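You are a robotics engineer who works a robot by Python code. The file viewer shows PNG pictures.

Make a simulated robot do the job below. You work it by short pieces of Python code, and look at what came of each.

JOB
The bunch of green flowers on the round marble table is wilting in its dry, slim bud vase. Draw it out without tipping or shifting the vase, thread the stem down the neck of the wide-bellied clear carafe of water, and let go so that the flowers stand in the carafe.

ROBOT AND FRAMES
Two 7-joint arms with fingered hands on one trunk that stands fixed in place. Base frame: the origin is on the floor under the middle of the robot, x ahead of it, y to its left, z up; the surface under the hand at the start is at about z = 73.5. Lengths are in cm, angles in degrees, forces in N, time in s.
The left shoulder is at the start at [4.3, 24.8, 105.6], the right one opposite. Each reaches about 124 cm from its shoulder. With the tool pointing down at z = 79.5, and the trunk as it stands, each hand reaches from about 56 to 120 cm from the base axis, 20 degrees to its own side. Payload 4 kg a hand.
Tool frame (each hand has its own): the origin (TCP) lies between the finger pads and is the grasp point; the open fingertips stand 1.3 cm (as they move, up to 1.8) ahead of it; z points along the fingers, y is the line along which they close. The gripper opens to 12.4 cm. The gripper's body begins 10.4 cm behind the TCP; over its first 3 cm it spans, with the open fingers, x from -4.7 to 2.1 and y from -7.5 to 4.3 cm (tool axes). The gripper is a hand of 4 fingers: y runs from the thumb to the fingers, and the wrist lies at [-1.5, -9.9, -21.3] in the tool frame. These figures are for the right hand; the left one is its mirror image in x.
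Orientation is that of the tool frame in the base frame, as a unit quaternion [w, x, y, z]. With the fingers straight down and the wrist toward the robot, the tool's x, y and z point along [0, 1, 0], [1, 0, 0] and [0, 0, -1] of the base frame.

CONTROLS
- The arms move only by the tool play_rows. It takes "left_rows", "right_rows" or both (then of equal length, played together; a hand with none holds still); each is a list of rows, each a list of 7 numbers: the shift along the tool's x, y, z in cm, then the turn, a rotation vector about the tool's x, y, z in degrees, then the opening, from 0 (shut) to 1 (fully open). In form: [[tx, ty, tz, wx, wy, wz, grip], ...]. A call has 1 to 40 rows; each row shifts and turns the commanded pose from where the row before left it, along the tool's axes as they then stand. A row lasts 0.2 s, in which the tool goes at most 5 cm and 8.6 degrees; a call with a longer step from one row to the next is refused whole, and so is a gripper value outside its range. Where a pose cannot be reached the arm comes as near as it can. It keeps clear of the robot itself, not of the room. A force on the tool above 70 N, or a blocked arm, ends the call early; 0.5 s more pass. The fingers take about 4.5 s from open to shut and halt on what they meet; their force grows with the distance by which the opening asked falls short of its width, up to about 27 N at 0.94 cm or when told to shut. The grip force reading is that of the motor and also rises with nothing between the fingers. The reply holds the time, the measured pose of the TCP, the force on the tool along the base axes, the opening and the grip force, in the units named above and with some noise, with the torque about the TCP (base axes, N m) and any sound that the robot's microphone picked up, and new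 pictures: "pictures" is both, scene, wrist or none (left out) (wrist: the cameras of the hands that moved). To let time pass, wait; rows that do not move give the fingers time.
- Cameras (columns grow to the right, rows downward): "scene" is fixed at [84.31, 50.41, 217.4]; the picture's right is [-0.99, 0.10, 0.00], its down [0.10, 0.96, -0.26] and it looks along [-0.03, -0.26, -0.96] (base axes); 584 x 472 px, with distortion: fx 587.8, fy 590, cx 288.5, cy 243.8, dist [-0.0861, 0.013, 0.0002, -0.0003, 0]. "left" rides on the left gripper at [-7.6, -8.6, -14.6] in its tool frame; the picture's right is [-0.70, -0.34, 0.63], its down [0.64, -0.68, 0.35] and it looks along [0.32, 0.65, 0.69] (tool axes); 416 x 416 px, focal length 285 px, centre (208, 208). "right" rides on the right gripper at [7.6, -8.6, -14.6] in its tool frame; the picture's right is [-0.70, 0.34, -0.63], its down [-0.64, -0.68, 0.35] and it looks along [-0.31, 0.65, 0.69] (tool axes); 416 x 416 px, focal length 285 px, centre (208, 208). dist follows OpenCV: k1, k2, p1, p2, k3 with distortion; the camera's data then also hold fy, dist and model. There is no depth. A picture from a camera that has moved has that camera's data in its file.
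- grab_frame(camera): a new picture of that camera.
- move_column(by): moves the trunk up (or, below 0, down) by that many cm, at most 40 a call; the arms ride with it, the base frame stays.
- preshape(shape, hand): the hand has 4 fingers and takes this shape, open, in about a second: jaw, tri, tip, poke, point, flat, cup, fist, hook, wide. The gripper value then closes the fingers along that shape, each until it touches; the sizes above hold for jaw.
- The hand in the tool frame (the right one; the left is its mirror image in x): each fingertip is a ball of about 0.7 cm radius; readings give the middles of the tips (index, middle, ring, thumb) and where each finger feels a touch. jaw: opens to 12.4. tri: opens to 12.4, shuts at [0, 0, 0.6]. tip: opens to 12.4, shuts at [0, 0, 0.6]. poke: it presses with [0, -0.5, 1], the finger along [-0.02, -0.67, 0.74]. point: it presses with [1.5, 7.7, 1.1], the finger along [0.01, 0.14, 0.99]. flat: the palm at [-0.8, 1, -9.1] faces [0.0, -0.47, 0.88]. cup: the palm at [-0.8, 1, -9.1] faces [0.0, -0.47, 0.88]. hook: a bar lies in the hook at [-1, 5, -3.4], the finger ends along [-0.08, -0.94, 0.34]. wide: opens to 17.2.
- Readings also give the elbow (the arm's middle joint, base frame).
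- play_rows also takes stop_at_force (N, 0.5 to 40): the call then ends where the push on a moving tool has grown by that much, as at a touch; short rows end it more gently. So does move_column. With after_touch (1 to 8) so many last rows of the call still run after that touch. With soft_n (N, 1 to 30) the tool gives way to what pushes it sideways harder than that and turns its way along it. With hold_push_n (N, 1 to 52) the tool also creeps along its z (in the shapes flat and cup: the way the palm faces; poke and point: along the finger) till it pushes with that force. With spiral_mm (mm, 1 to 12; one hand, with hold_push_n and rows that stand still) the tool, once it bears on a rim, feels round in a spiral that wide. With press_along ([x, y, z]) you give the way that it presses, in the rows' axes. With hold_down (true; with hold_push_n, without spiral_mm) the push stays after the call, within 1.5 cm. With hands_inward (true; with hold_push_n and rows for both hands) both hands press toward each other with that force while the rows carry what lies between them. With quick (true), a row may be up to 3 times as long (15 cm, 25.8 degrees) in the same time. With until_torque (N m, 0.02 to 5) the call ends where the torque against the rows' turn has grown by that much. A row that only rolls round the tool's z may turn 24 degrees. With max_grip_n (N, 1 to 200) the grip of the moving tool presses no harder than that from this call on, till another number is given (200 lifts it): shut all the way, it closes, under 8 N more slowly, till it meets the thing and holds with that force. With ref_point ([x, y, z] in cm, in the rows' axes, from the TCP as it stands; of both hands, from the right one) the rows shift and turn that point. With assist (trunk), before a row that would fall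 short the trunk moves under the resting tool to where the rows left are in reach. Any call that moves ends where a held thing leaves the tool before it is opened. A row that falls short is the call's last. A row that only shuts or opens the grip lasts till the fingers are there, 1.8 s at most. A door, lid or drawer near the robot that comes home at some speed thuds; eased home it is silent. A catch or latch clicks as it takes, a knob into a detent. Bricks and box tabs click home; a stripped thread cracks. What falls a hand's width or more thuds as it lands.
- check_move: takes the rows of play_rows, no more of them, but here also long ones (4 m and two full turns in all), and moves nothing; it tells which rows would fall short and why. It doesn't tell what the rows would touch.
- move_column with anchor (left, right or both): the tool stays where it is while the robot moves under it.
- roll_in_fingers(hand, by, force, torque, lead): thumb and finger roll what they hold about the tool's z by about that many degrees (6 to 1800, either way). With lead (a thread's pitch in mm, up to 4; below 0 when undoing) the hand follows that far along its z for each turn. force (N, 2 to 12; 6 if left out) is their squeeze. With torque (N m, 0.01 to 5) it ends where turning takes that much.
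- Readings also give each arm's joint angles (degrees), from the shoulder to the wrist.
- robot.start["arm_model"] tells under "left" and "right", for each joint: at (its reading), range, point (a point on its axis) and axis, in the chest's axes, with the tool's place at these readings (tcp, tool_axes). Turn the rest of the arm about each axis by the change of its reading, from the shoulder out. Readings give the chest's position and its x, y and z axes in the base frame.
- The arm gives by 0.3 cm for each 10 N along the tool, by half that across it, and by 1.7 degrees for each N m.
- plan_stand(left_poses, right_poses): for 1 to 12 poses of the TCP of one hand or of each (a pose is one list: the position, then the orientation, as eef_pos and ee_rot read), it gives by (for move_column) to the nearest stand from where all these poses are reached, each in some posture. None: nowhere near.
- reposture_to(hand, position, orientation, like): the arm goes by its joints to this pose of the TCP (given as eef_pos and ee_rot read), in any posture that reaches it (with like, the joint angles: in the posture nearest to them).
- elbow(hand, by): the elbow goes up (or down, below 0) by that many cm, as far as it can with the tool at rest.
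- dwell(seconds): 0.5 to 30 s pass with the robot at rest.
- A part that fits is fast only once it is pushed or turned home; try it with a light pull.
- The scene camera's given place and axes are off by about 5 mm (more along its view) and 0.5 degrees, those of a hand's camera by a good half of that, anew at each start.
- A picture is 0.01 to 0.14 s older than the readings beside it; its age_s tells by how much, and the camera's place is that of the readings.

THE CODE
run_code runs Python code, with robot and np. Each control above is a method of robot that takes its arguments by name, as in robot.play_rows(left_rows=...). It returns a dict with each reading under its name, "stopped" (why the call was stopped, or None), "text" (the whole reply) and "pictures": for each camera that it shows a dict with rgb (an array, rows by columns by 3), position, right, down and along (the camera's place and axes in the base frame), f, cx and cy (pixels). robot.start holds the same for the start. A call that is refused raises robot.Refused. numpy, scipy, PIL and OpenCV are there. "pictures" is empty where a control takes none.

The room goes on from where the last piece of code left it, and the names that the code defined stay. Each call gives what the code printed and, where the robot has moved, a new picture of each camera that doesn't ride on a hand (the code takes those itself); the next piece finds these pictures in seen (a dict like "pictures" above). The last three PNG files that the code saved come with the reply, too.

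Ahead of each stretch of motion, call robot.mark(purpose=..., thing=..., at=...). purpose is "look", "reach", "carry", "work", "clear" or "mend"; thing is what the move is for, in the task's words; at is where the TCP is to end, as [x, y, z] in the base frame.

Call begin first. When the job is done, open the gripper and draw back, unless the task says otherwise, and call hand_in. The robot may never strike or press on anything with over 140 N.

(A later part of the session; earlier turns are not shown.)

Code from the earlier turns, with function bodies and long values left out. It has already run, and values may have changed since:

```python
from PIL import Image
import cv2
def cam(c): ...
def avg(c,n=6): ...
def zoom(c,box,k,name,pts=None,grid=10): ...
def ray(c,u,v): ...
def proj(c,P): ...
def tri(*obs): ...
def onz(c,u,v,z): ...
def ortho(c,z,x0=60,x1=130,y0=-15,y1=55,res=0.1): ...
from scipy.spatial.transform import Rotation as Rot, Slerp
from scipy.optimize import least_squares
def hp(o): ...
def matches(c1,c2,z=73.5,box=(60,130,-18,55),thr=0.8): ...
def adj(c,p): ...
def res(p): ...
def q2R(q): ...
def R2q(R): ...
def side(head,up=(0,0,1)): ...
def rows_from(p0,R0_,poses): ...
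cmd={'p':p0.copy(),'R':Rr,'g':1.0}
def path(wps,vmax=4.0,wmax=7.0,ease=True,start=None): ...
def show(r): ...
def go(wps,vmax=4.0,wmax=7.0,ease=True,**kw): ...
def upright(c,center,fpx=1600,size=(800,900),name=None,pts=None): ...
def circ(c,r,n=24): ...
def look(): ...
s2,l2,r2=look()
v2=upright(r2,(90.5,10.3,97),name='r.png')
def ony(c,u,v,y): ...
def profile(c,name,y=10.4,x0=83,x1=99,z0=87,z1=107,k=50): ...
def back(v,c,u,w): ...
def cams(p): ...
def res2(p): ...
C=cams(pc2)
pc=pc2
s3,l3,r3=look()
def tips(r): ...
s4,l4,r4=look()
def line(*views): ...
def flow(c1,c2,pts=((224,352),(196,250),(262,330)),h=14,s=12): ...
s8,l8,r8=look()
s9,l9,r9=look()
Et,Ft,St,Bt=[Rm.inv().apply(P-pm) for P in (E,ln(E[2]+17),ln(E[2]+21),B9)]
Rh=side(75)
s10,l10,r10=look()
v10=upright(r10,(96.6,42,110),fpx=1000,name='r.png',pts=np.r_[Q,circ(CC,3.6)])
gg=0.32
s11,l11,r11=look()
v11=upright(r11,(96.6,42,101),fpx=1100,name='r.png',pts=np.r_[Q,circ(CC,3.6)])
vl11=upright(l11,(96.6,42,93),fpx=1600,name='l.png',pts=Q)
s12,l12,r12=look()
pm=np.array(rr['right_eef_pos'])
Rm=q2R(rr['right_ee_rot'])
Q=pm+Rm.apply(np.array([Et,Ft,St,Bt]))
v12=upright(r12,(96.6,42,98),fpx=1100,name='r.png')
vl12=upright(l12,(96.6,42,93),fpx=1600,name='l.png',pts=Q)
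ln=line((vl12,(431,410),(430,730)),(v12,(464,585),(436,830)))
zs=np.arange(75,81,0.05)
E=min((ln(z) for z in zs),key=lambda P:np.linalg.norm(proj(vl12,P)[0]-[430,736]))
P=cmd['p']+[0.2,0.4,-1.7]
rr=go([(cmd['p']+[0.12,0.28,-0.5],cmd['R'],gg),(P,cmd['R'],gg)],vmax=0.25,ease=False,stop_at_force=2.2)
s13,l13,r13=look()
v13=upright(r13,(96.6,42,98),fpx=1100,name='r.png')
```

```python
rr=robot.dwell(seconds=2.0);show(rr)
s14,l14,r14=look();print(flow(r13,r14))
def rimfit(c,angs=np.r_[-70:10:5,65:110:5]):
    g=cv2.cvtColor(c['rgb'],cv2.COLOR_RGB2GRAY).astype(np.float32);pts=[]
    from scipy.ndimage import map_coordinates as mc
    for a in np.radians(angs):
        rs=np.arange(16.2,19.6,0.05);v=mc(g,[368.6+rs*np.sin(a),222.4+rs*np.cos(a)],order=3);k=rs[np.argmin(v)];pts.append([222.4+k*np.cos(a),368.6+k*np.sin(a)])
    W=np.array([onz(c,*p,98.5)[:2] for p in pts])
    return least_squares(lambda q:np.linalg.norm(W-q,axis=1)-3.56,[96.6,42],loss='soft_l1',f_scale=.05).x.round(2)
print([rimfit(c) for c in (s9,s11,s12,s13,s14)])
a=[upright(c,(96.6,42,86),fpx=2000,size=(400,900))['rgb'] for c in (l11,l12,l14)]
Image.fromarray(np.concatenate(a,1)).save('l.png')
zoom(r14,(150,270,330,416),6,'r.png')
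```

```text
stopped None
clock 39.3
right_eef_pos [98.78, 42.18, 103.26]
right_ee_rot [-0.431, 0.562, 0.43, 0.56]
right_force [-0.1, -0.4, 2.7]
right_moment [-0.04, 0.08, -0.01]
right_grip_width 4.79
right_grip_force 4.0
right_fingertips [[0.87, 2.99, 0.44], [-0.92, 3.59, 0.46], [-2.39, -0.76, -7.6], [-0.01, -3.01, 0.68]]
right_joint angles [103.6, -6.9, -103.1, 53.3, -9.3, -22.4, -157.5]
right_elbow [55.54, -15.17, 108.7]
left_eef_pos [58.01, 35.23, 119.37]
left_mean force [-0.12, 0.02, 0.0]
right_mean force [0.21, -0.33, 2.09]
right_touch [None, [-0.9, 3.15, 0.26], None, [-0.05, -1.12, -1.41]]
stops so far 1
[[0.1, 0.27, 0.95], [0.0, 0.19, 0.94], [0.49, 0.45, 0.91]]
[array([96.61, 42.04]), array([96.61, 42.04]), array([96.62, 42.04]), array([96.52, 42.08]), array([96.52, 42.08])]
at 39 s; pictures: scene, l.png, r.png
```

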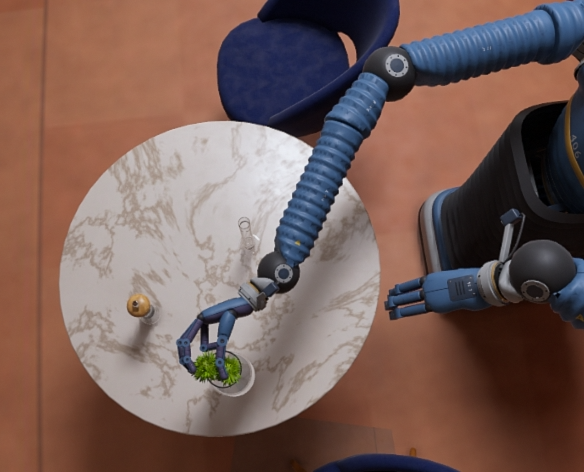

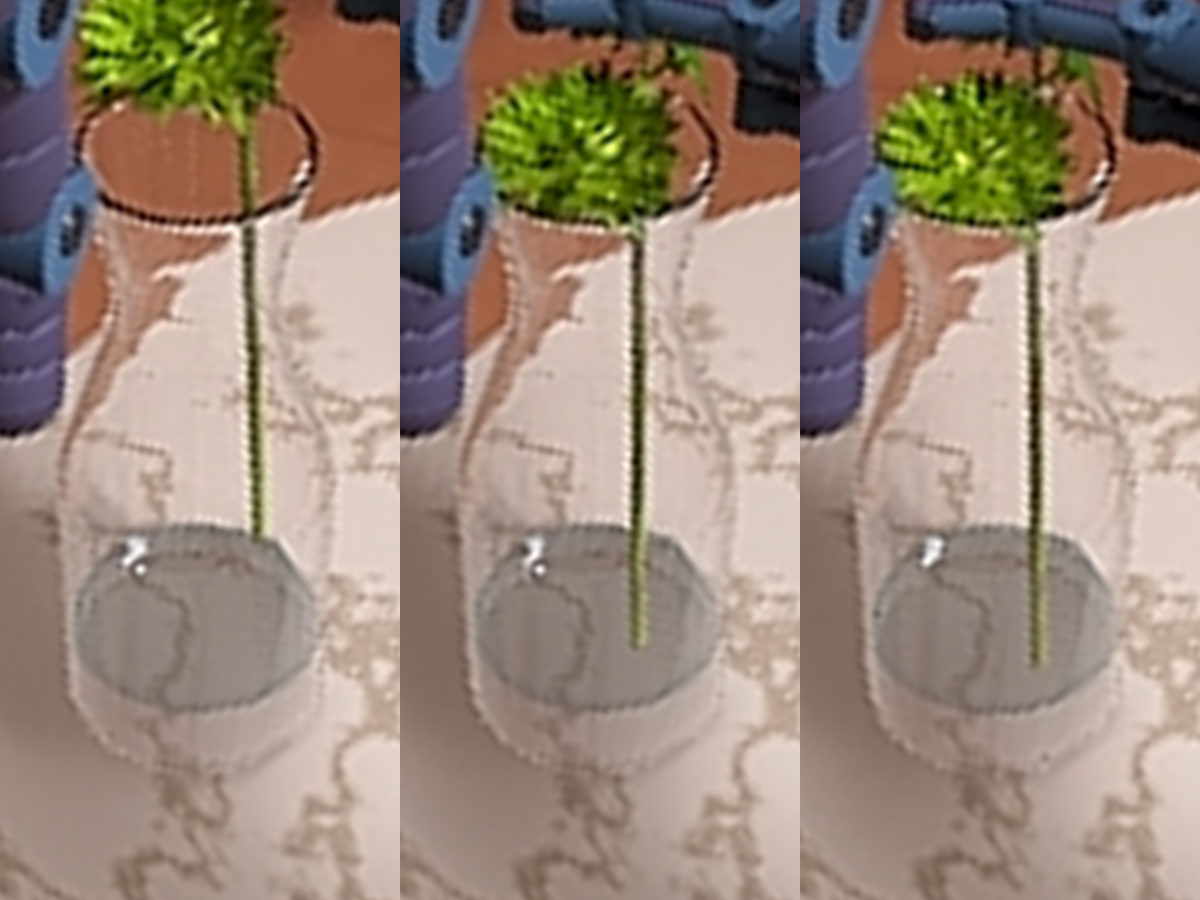

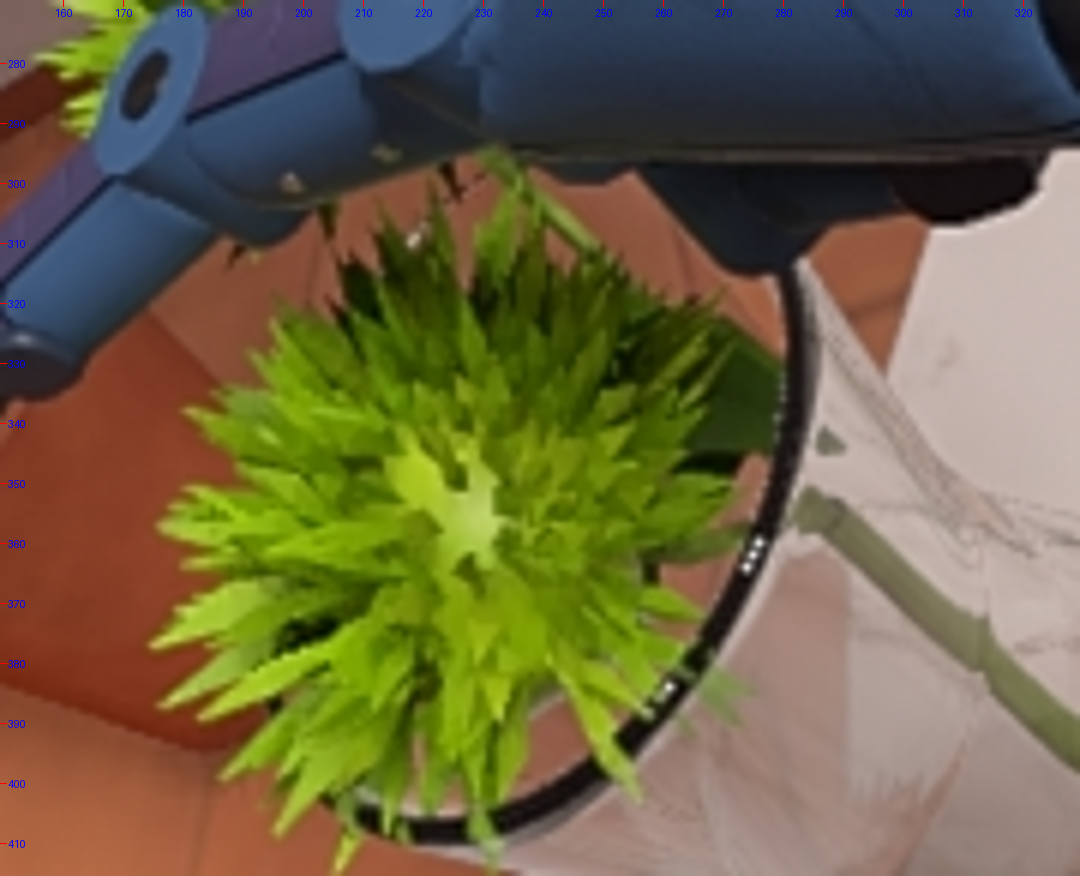

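```python
Ms=[];Fs=[]
for i in range(6):
    rr=robot.dwell(seconds=0.5);Ms.append(rr['right_moment']);Fs.append(rr['right_mean force'])
M=np.mean(Ms,0);Fm=np.mean(Fs,0);print(Ms,M,Fm)
rz=-0.055
rx=(rz*Fm[0]-M[1])/Fm[2];ry=(M[0]+rz*Fm[1])/Fm[2]
print('support at',np.array(rr['right_eef_pos'][:2])+100*np.array([rx,ry]))
for c,v,pts in((r10,v10,[(420,200),(411,470)]),(r11,v11,[(492,538),(470,845)]),(r12,v12,[(464,585),(436,830)]),(r13,v13,[(456,588),(429,830)])):
    print([back(v,c,*p).round(1) for p in pts])
Lh=adj(avg('left',16),pc[6:12])
vw=upright(Lh,(96.5,42.1,77.3),fpx=5000,name='l2.png',pts=np.r_[circ((96.52,42.08,77.2),4.55,36),circ((96.52,42.08,73.65),4.6,18)]);
```

```text
[[-0.05, 0.04, 0.0], [-0.05, 0.03, 0.0], [-0.08, 0.05, -0.03], [-0.03, 0.06, -0.01], [-0.06, 0.05, -0.01], [-0.04, 0.08, -0.01]] [-0.05166667  0.05166667 -0.01      ] [ 0.39333333 -0.28        2.76666667]
support at [96.13060241 40.86915663]
[array([285.1, 342.4]), array([372.5, 415.6])]
[array([285.8, 343. ]), array([374.5, 415. ])]
[array([285.5, 353.4]), array([352.9, 414. ])]
[array([283.7, 353.6]), array([349.8, 413.2])]
at 42 s; pictures: scene, l2.png
```

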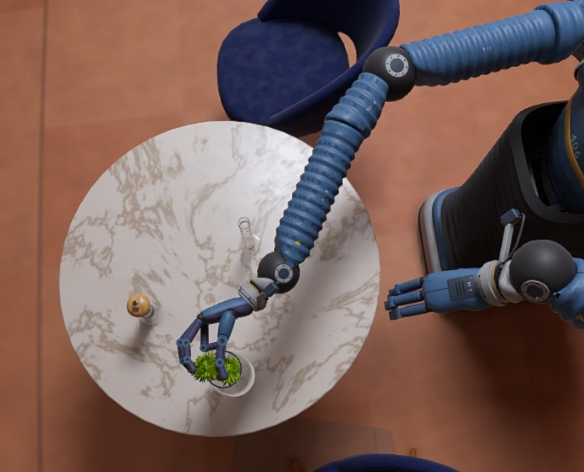

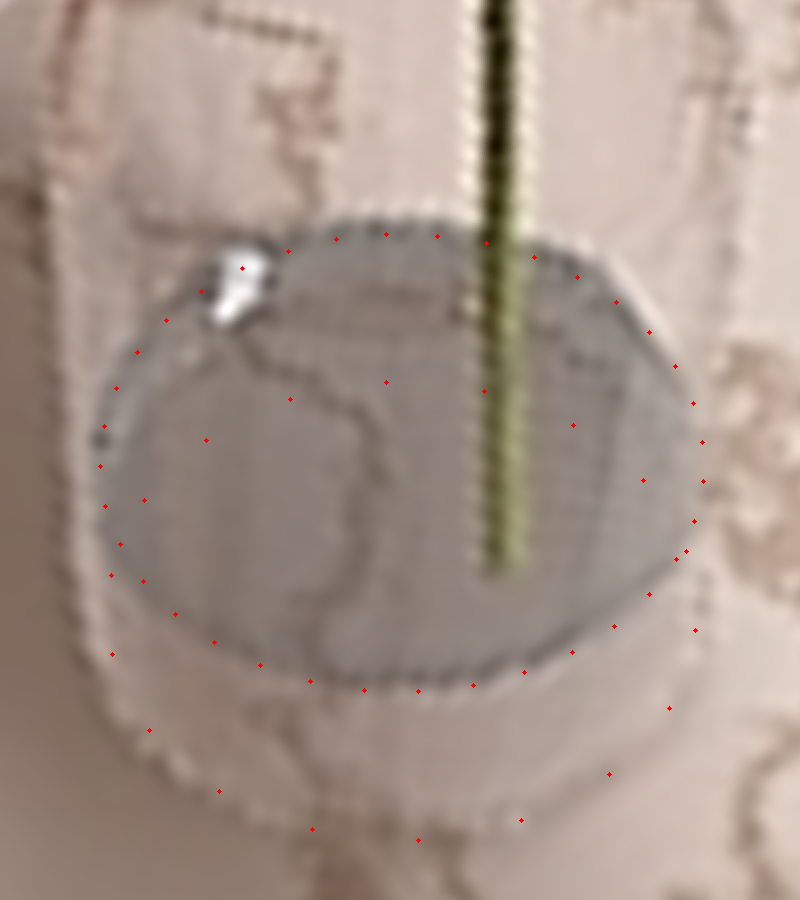

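```python
Pv=np.array([97.9,41.3,98.6])
Rn=cmd['R']*Rot.from_rotvec([0,np.radians(7),0])
Pn=Pv+(Rn*cmd['R'].inv()).apply(cmd['p']-Pv)+[0.3,0.15,0.3]
print(Pn)
robot.mark(purpose='carry',thing='stem of the green flowers, down into the water of the carafe',at=list(map(float,Pn-[0,0,1.7])))
rr=go([(Pn,Rn,gg)],vmax=0.5,wmax=1.8,ease=False)
s15,l15,r15=look();print(flow(r14,r15),rimfit(s15))
v15=upright(r15,(96.6,42,98),fpx=1100,name='r.png')
vl15=upright(l15,(96.6,42,93),fpx=1600,name='l.png');
zoom(s15,(170,320,270,410),9,'s.png')
```

```text
[ 98.93148092  41.78450121 103.64784631]
4 rows
stopped None
clock 43.6
right_eef_pos [98.91, 41.96, 103.46]
right_ee_rot [-0.456, 0.526, 0.405, 0.593]
right_force [0.1, 0.8, 1.0]
right_moment [-0.01, 0.0, 0.02]
right_grip_width 4.81
right_grip_force 4.1
right_fingertips [[0.94, 2.94, 0.51], [-0.91, 3.35, 0.59], [-2.39, -0.76, -7.6], [0.06, -2.9, 0.81]]
right_joint angles [97.5, -6.4, -94.2, 52.6, -24.2, -23.5, -150.9]
right_elbow [55.65, -15.3, 103.64]
left_eef_pos [58.04, 35.23, 119.37]
right_touch [None, [-1.02, 2.94, 0.32], None, [-0.1, -1.1, -1.43]]
right joints allow a turn about the tool's z of [40.0, -60.0]
stops so far 1
[[4.18, 2.2, 0.86], [-0.09, 2.23, 0.76], [4.67, 1.71, 0.73]] [96.5 42.1]
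at 44 s; pictures: scene, r.png, l.png, s.png
```

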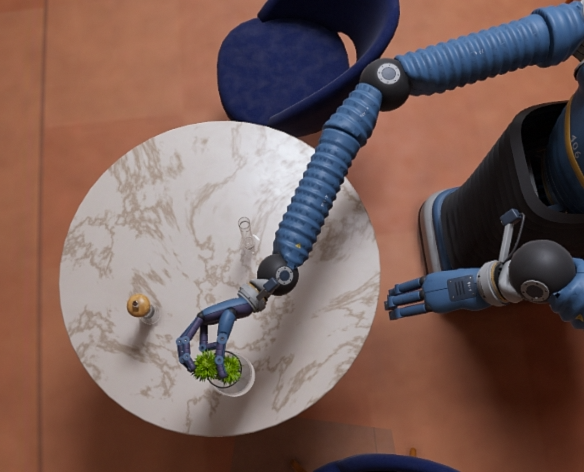

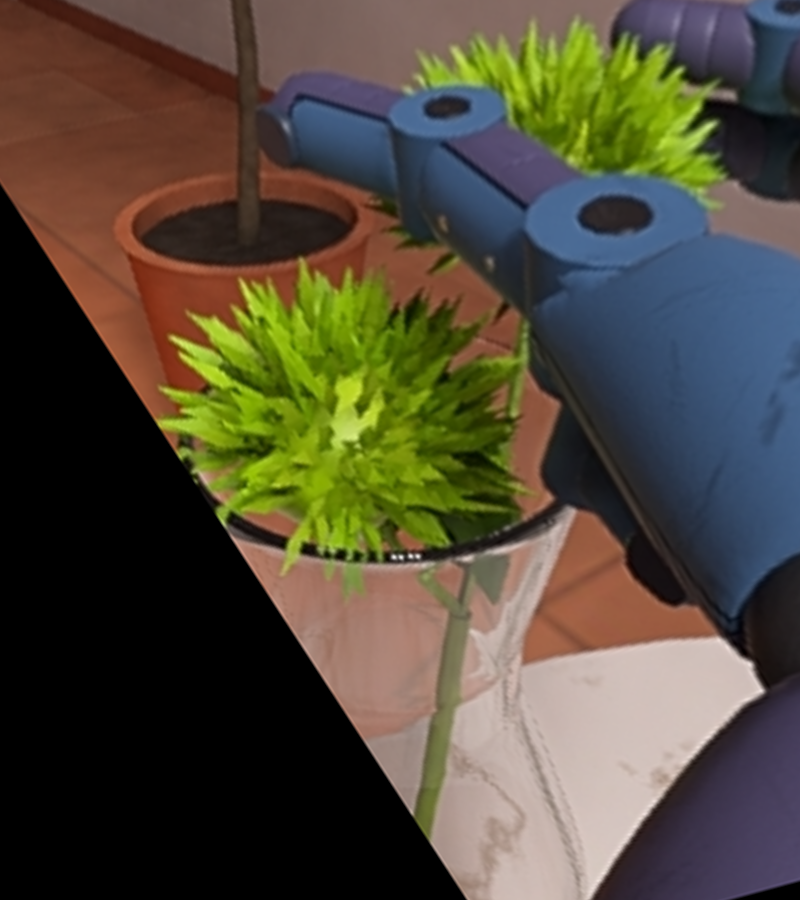

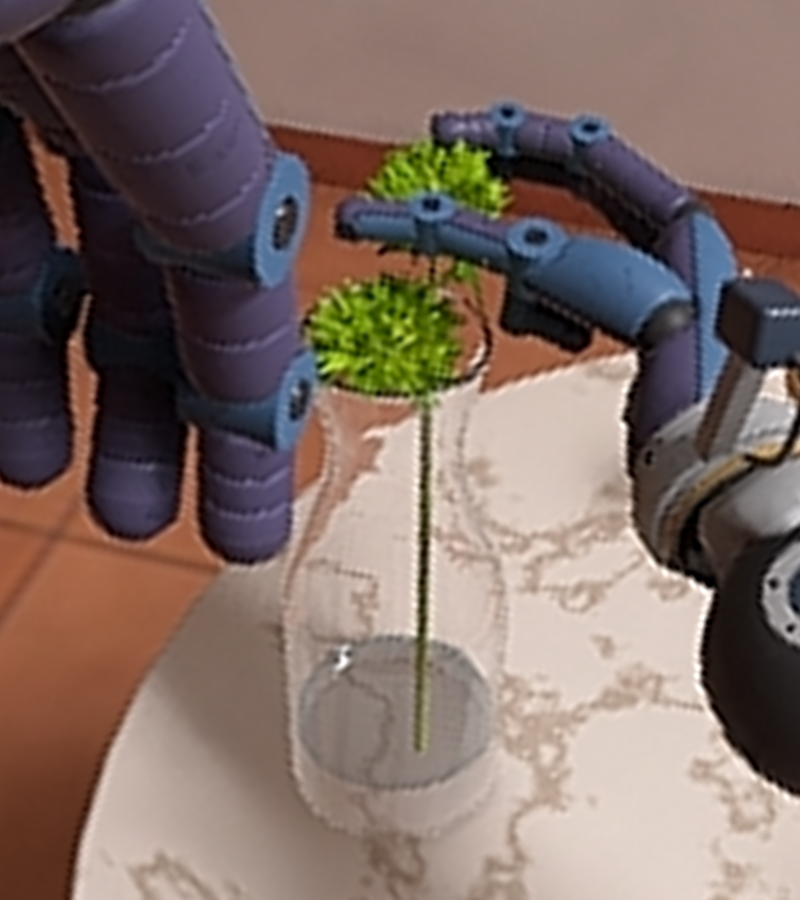

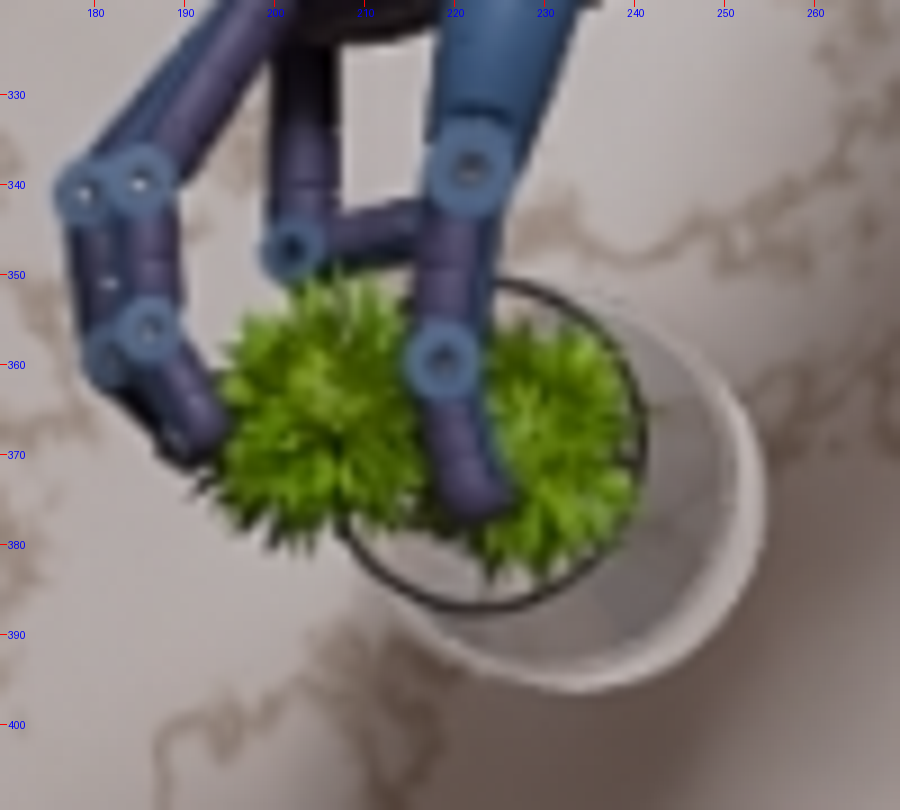

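```python
Rn=cmd['R']*Rot.from_rotvec([0,0,np.radians(2.0)])
P=cmd['p']+[0.5,0.3,-1.7]
robot.mark(purpose='carry',thing='stem of the green flowers, down into the water of the carafe',at=list(map(float,P)))
rr=go([(cmd['p']+[0.38,0.27,-0.2],cmd['R']*Rot.from_rotvec([0,0,np.radians(1.0)]),gg),(P,Rn,gg)],vmax=0.25,ease=False,stop_at_force=2.0)
s16,l16,r16=look();print(flow(r15,r16),rimfit(s16))
v16=upright(r16,(96.6,42,98),fpx=1100,name='r.png')
vl16=upright(l16,(96.6,42,93),fpx=1600,name='l.png');
zoom(s16,(170,320,270,410),9,'s.png')
```

```text
11 rows
stopped stopped in row 5 (right hand): the force on the tool changed by as much as was asked; the commanded pose now lies on the row's line, as far along as the tool got
clock 45.0
right_eef_pos [99.32, 42.09, 103.38]
right_ee_rot [-0.46, 0.532, 0.399, 0.588]
right_force [-0.7, -0.5, 2.6]
right_moment [-0.03, 0.08, 0.0]
right_grip_width 4.79
right_grip_force 4.5
right_fingertips [[0.94, 2.94, 0.51], [-0.91, 3.35, 0.59], [-2.39, -0.76, -7.6], [0.13, -2.84, 0.8]]
right_joint angles [97.7, -7.0, -94.5, 51.2, -23.0, -22.5, -150.8]
right_elbow [55.35, -14.73, 103.95]
left_eef_pos [58.01, 35.23, 119.37]
right_touch [None, [-0.91, 2.86, 0.27], None, [-0.06, -1.21, -1.38]]
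right joints allow a turn about the tool's z of [50.0, -60.0]
stops so far 1
stopped in row 5 (right hand) the force on the tool changed by as much as was asked; the commanded pose now lies on the row's line, as far along as the tool got
[[-1.64, -0.39, 0.9], [-0.85, -0.35, 0.87], [-0.82, -0.23, 0.8]] [96.5 42.1]
at 45 s; pictures: scene, r.png, l.png, s.png
```

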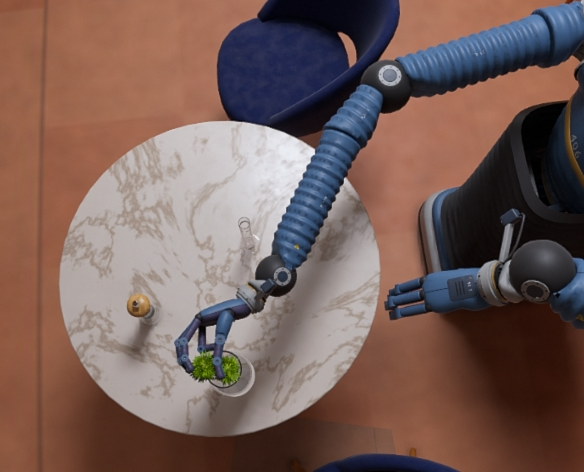

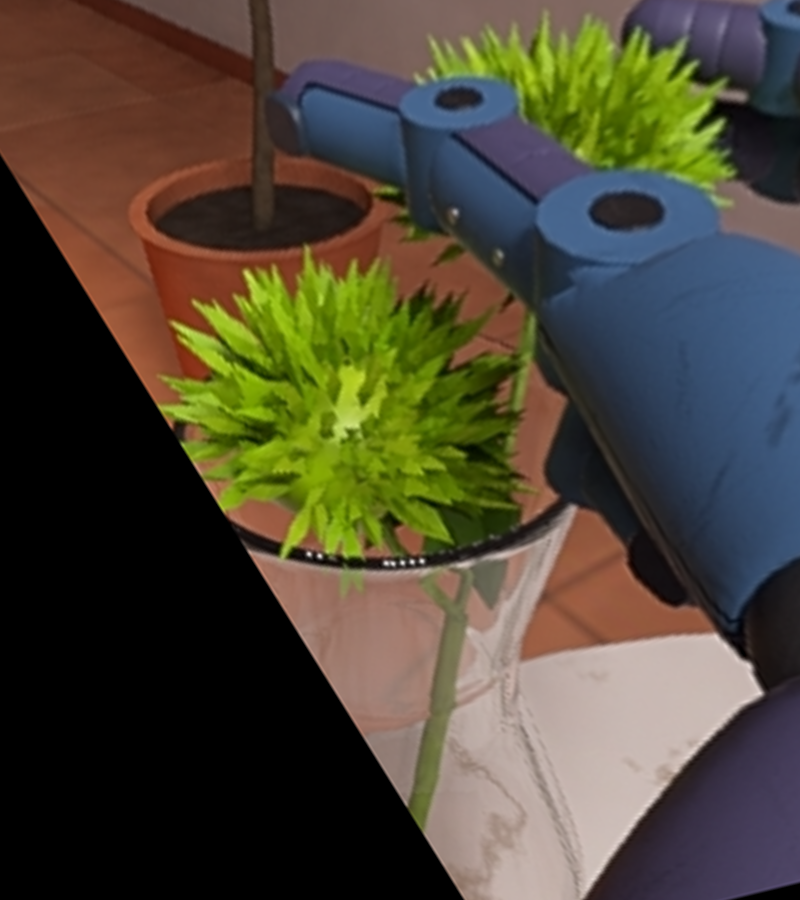

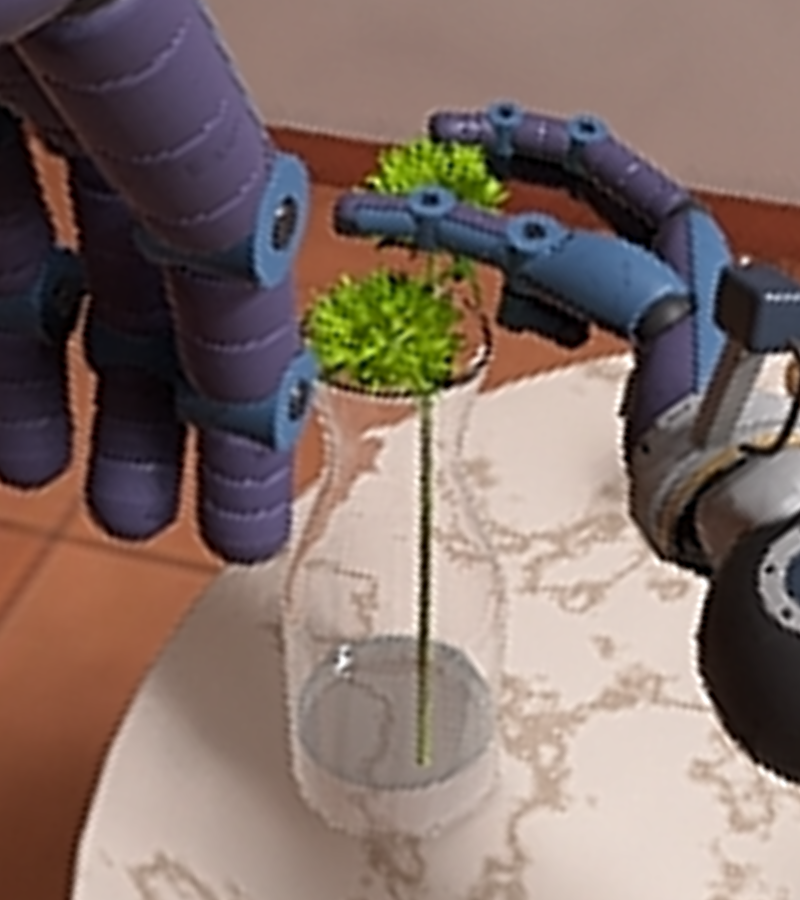

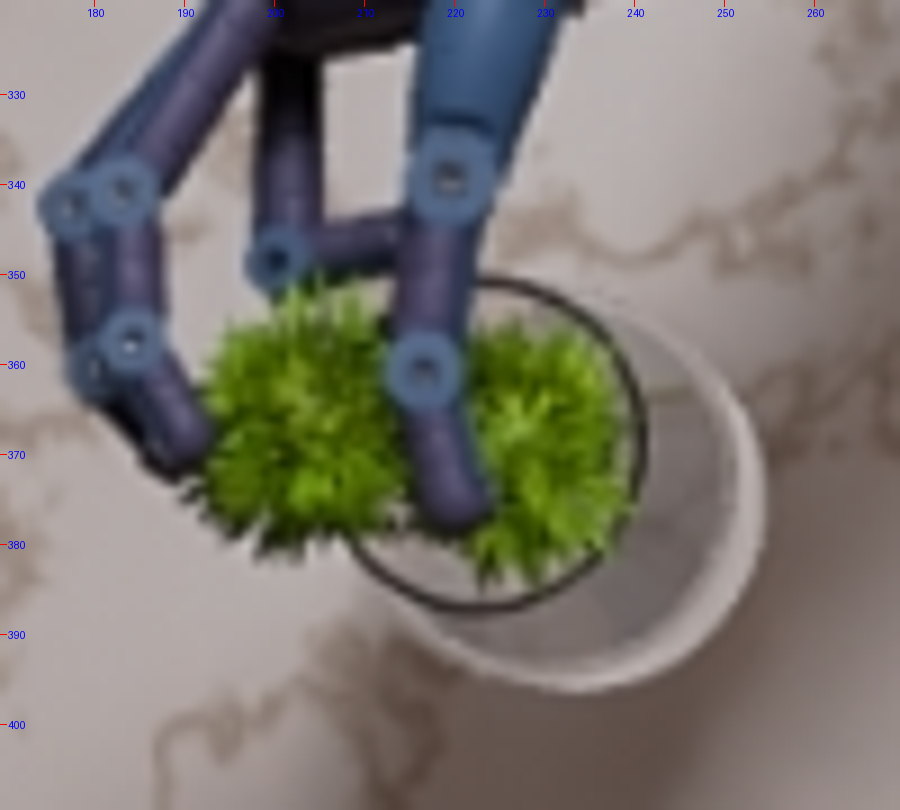

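```python
Cs,Cl,Cr,Cr2=C
u=back(v2,r2,473,613);print('near leaf tip',tri((Cr2,*u),(Cl,351,68)),tri((Cr2,*u),(Cr,48,104)))
u=back(v2,r2,393,553);print('far leaf',tri((Cr2,*u),(Cl,338,68)),tri((Cr2,*u),(Cr,0,55)),tri((Cr2,*u),(Cs,250,229)))
u=back(v2,r2,580,448);u3=proj(r3,np.array([94.2,10.2,95.9]))[0];print('upper leaf tip',tri((Cr2,*u),(r3,*u3)))
def epi(c,uv,n=13):
    return np.array([ony(c,*uv,y) for y in np.linspace(7,13,n)])
pts=np.r_[epi(Cr2,back(v2,r2,473,613)),epi(Cr2,back(v2,r2,393,553))]
zoom(Cl,(315,25,380,90),14,'l.png',pts=proj(Cl,pts))
zoom(Cr,(0,35,85,125),11,'r.png',pts=proj(Cr,pts))
a=[upright(c,P_,fpx=f_,size=(500,500))['rgb'] for c,P_,f_ in ((r2,(90.7,10.2,95),2900),(r4,(90.4,10.9,95),2200),(r11,(98,41,100.3),2100))]
b=[upright(c,P_,f_,size=(500,500))['rgb'] for c,P_,f_ in ((l4,(90.4,10.9,95),4000),(l8,(90.7,10.6,99),4000),(l11,(98,41,100.3),4000))]
im=np.concatenate([np.concatenate(a,1),np.concatenate(b,1)],0)
Image.fromarray((255*(im/255.)**0.7).astype(np.uint8)).save('m.png')
```

```text
near leaf tip (array([91.16,  9.89, 92.57]), array([1.03, 1.03])) (array([90.77,  8.32, 93.65]), array([0.71, 0.71]))
far leaf (array([90.74, 11.62, 93.91]), array([0.1, 0.1])) (array([91.97, 15.76, 92.06]), array([0.1, 0.1])) (array([89.76, 11.87, 93.87]), array([1.08, 1.08]))
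upper leaf tip (array([93.51,  8.95, 96.78]), array([0.06, 0.06]))
at 45 s; pictures: l.png, r.png, m.png
```

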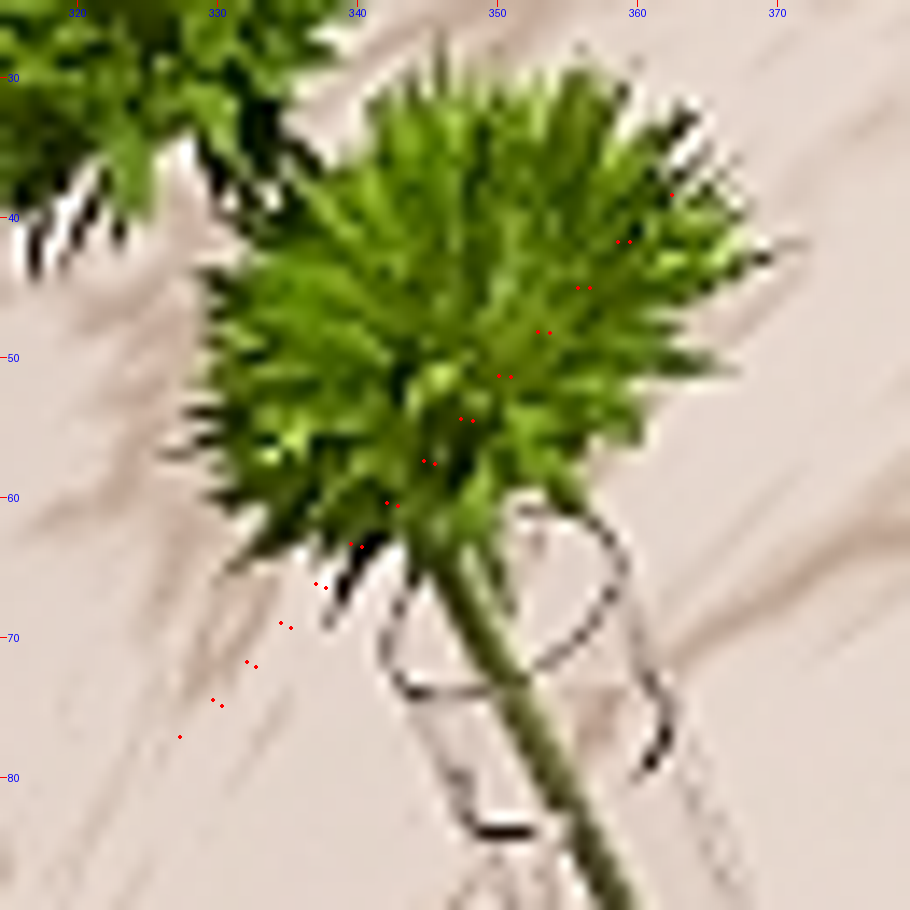

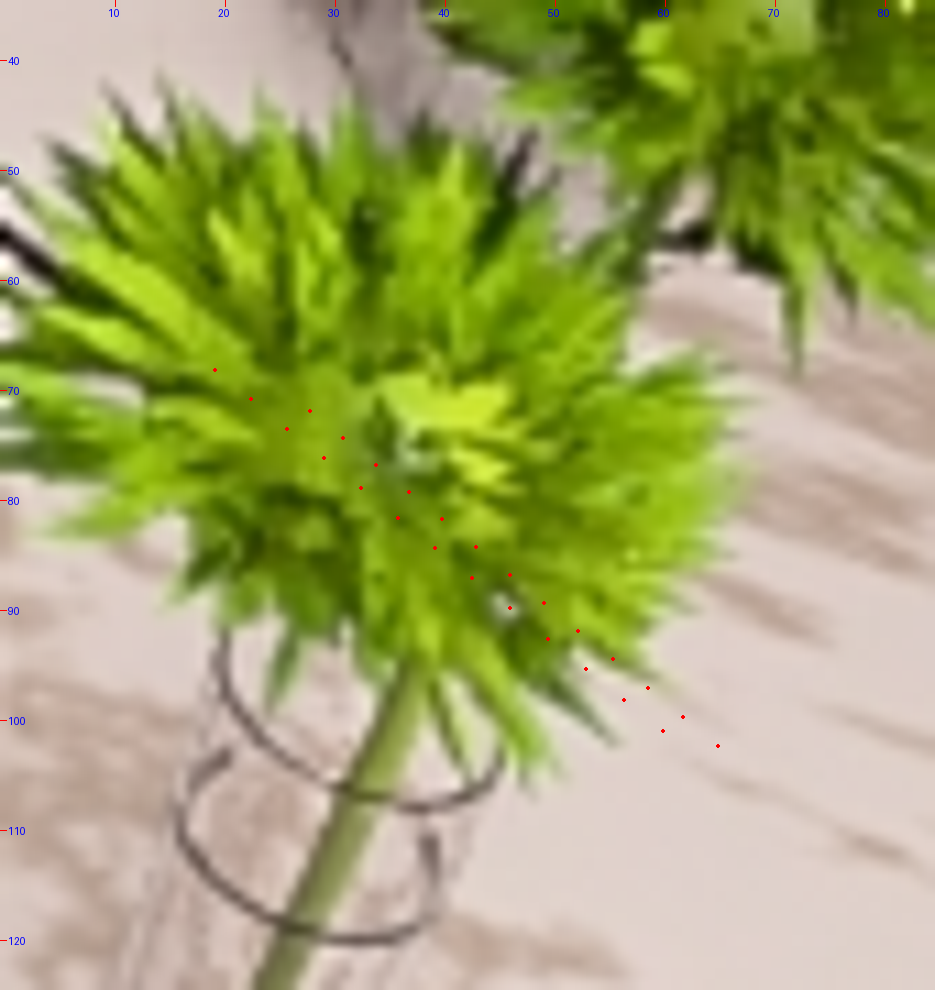

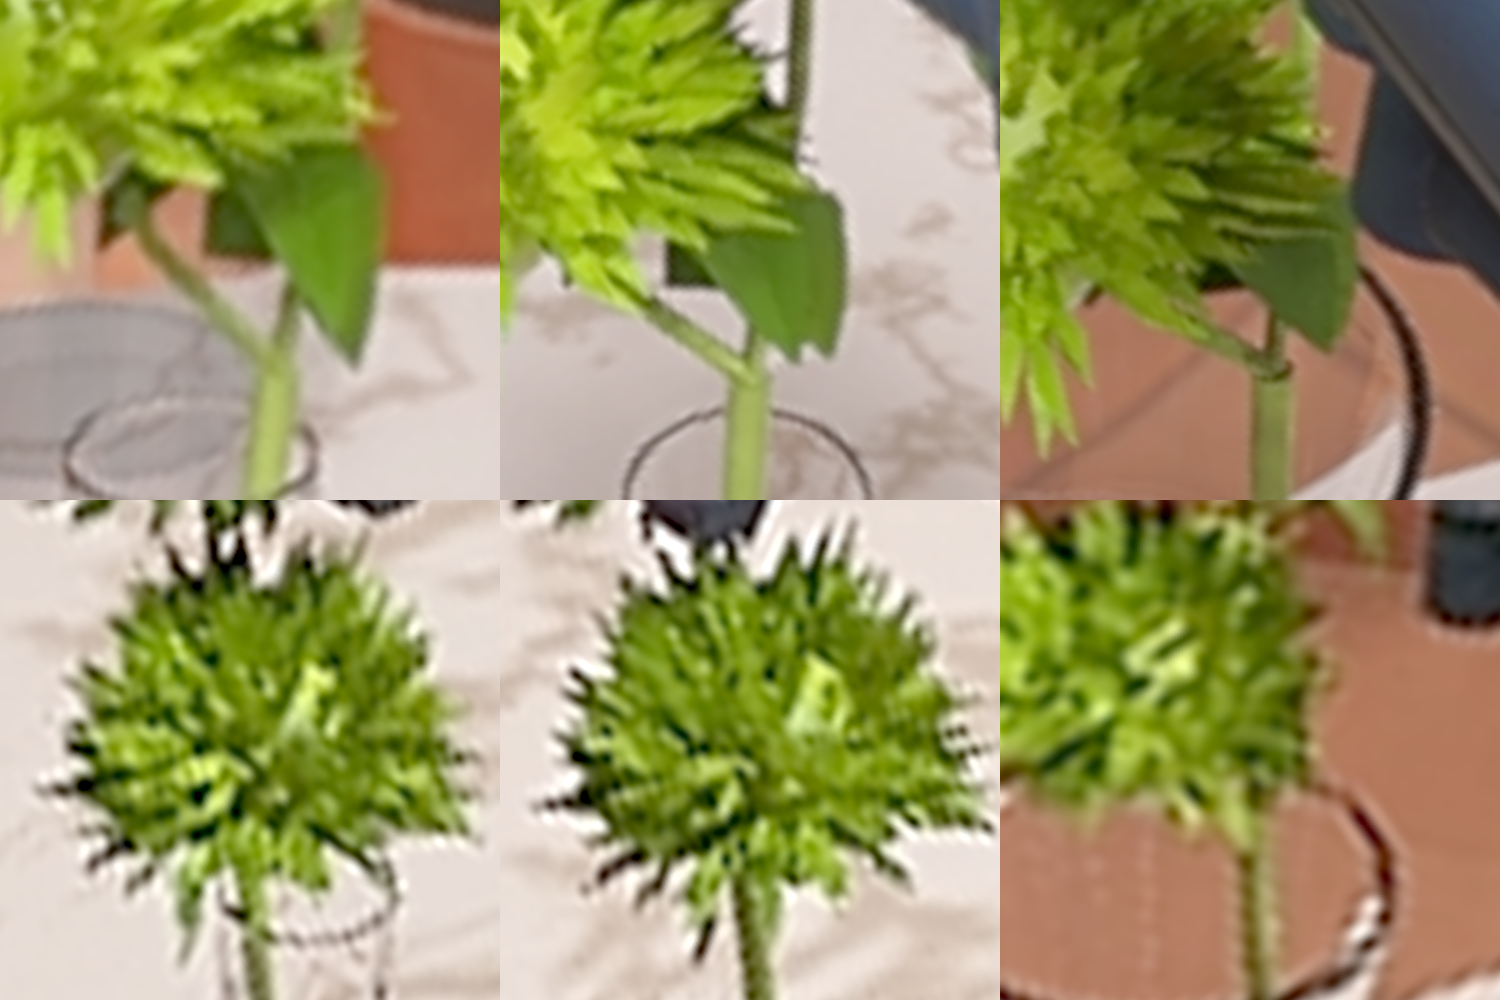

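```python
Rn=cmd['R']*Rot.from_rotvec([0,0,np.radians(1.6)])
Pa=cmd['p']+[-0.12,0.1,0.1];Pb=cmd['p']+[-0.17,0.15,-1.5]
robot.mark(purpose='carry',thing='stem of the green flowers, down into the water of the carafe',at=list(map(float,Pb)))
rr=go([(Pa,Rn,gg),(Pb,Rn,gg)],vmax=0.2,wmax=0.8,ease=False,stop_at_force=2.0)
s17,l17,r17=look();print(flow(r16,r17),rimfit(s17))
v17=upright(r17,(96.6,42,98),fpx=1100,name='r.png')
vl17=upright(l17,(96.6,42,93),fpx=1600,name='l.png');
zoom(s17,(170,320,270,410),9,'s.png')
```

```text
18 rows
stopped stopped in row 10 (right hand): the force on the tool changed by as much as was asked; the commanded pose now lies on the row's line, as far along as the tool got
clock 47.5
right_eef_pos [99.1, 42.25, 103.43]
right_ee_rot [-0.469, 0.536, 0.392, 0.583]
right_force [0.8, 0.9, -0.3]
right_moment [-0.05, 0.01, -0.03]
right_grip_width 4.62
right_grip_force 4.1
right_fingertips [[0.94, 2.94, 0.51], [-0.91, 3.35, 0.59], [-2.39, -0.76, -7.6], [0.03, -2.99, 0.67]]
right_joint angles [98.2, -6.9, -95.1, 51.8, -20.4, -22.5, -151.0]
right_elbow [55.61, -15.16, 104.46]
left_eef_pos [58.03, 35.24, 119.36]
right_touch [None, [-1.03, 2.97, 0.23], None, [-0.07, -1.06, -1.38]]
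right joints allow a turn about the tool's z of [40.0, -60.0]
stops so far 1
stopped in row 10 (right hand) the force on the tool changed by as much as was asked; the commanded pose now lies on the row's line, as far along as the tool got
[[5.35, -2.96, 0.87], [-0.34, 0.22, 0.82], [3.34, -3.75, 0.63]] [96.49 42.1 ]
at 47 s; pictures: scene, r.png, l.png, s.png
```

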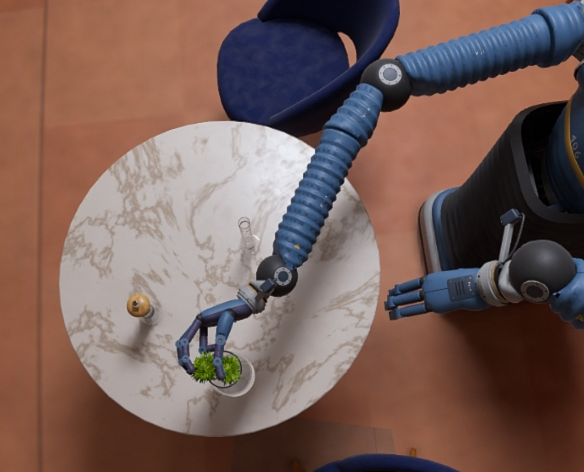

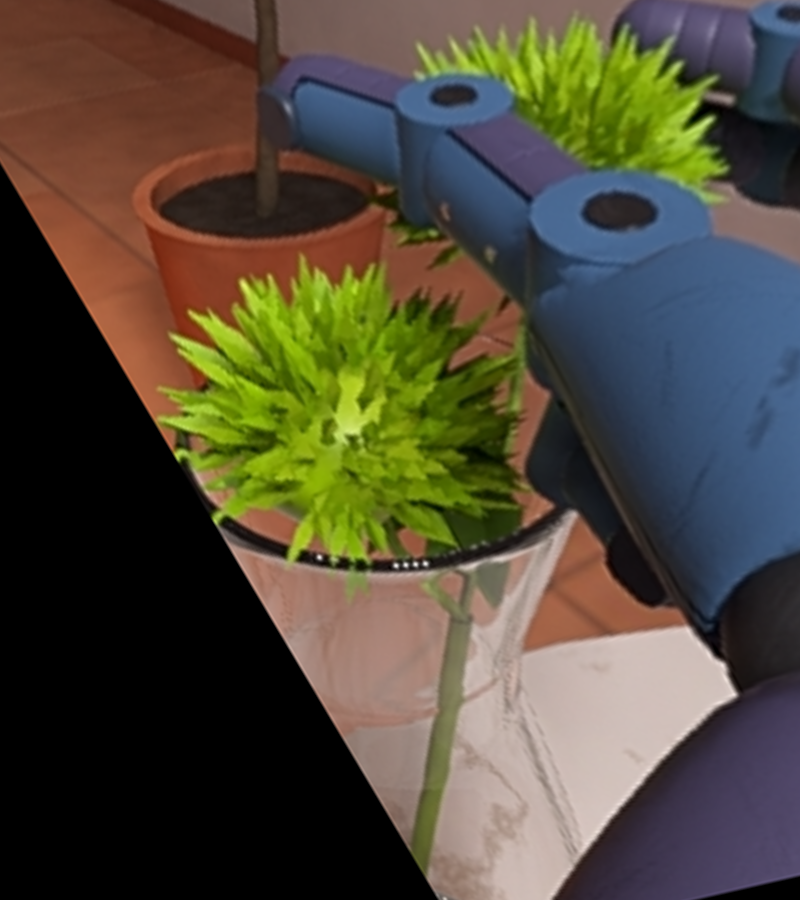

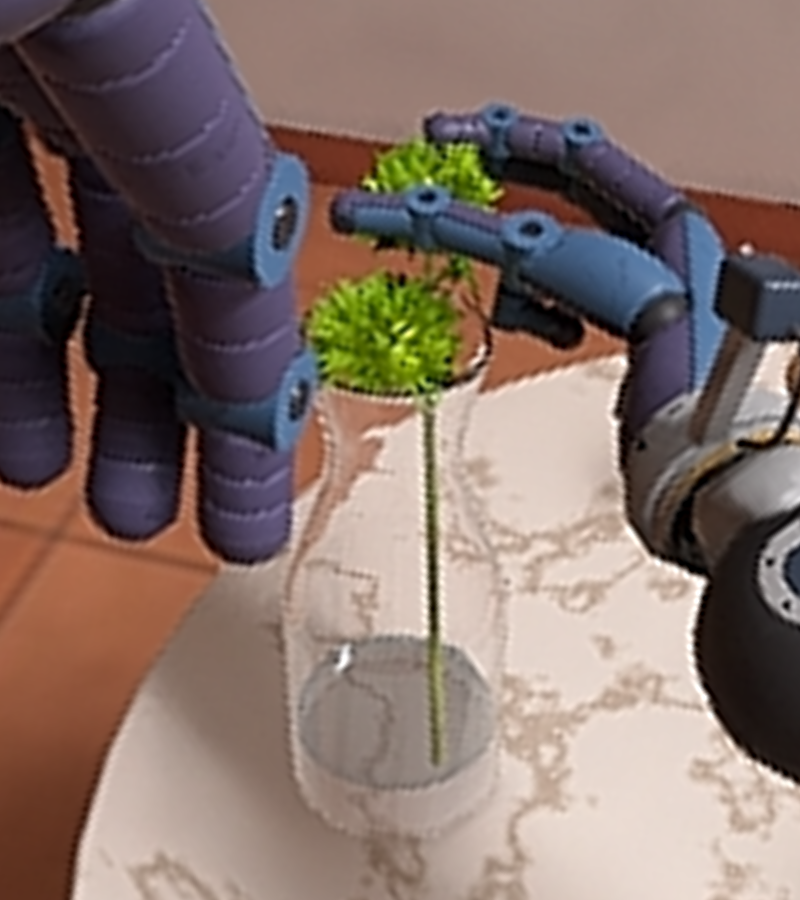

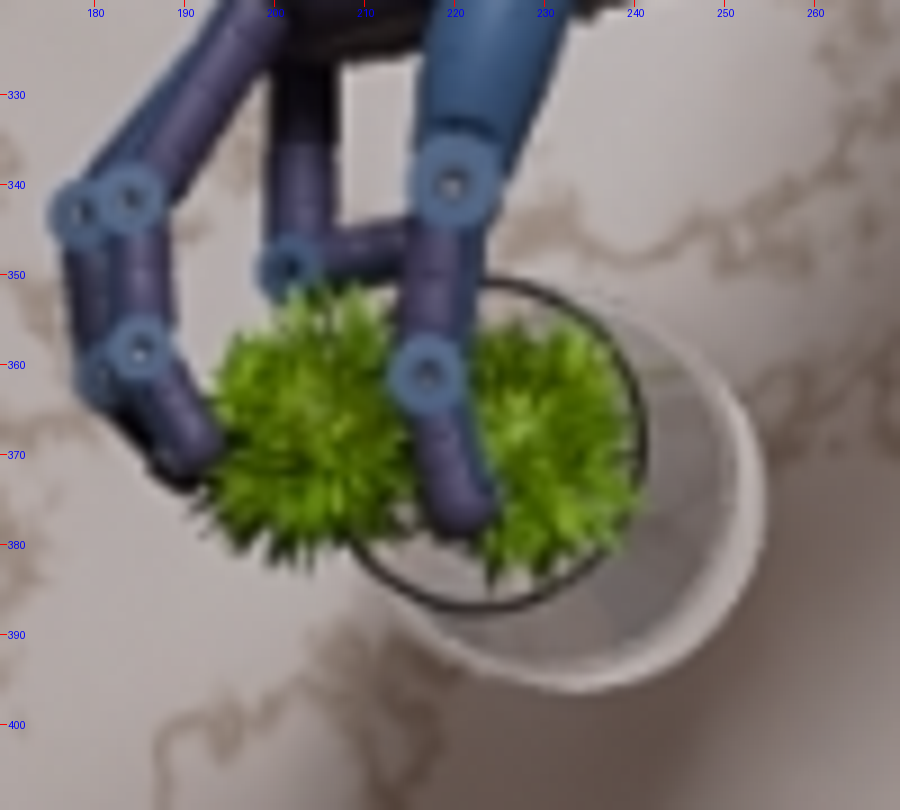

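```python
Pb=cmd['p']+[0,0,-1.5]
robot.mark(purpose='carry',thing='stem of the green flowers, down into the water of the carafe',at=list(map(float,Pb)))
rr=go([(Pb,cmd['R'],gg)],vmax=0.2,ease=False,stop_at_force=3.0)
s18,l18,r18=look();print(flow(r17,r18),rimfit(s18))
v18=upright(r18,(96.6,42,98),fpx=1100,name='r.png')
vl18=upright(l18,(96.6,42,93),fpx=1600,name='l.png');
zoom(s18,(170,320,270,410),9,'s.png')
```

```text
8 rows
stopped stopped in row 3 (right hand): the force on the tool changed by as much as was asked; the commanded pose now lies on the row's line, as far along as the tool got
clock 48.5
right_eef_pos [99.24, 42.24, 103.49]
right_ee_rot [-0.469, 0.536, 0.392, 0.583]
right_force [-0.7, -0.8, 1.6]
right_moment [-0.04, 0.01, 0.0]
right_grip_width 4.62
right_grip_force 4.0
right_fingertips [[0.94, 2.94, 0.51], [-0.79, 3.39, 0.57], [-2.39, -0.76, -7.6], [0.03, -2.99, 0.67]]
right_joint angles [98.2, -7.1, -95.1, 51.5, -20.4, -22.3, -150.9]
right_elbow [55.55, -15.03, 104.17]
left_eef_pos [58.02, 35.24, 119.36]
right_touch [None, [-0.93, 2.95, 0.31], None, [-0.03, -1.15, -1.45]]
right joints allow a turn about the tool's z of [40.0, -60.0]
stops so far 1
stopped in row 3 (right hand) the force on the tool changed by as much as was asked; the commanded pose now lies on the row's line, as far along as the tool got
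[[-1.16, -0.0, 0.93], [0.05, -0.33, 0.88], [-0.62, 0.21, 0.9]] [96.49 42.1 ]
at 49 s; pictures: scene, r.png, l.png, s.png
```

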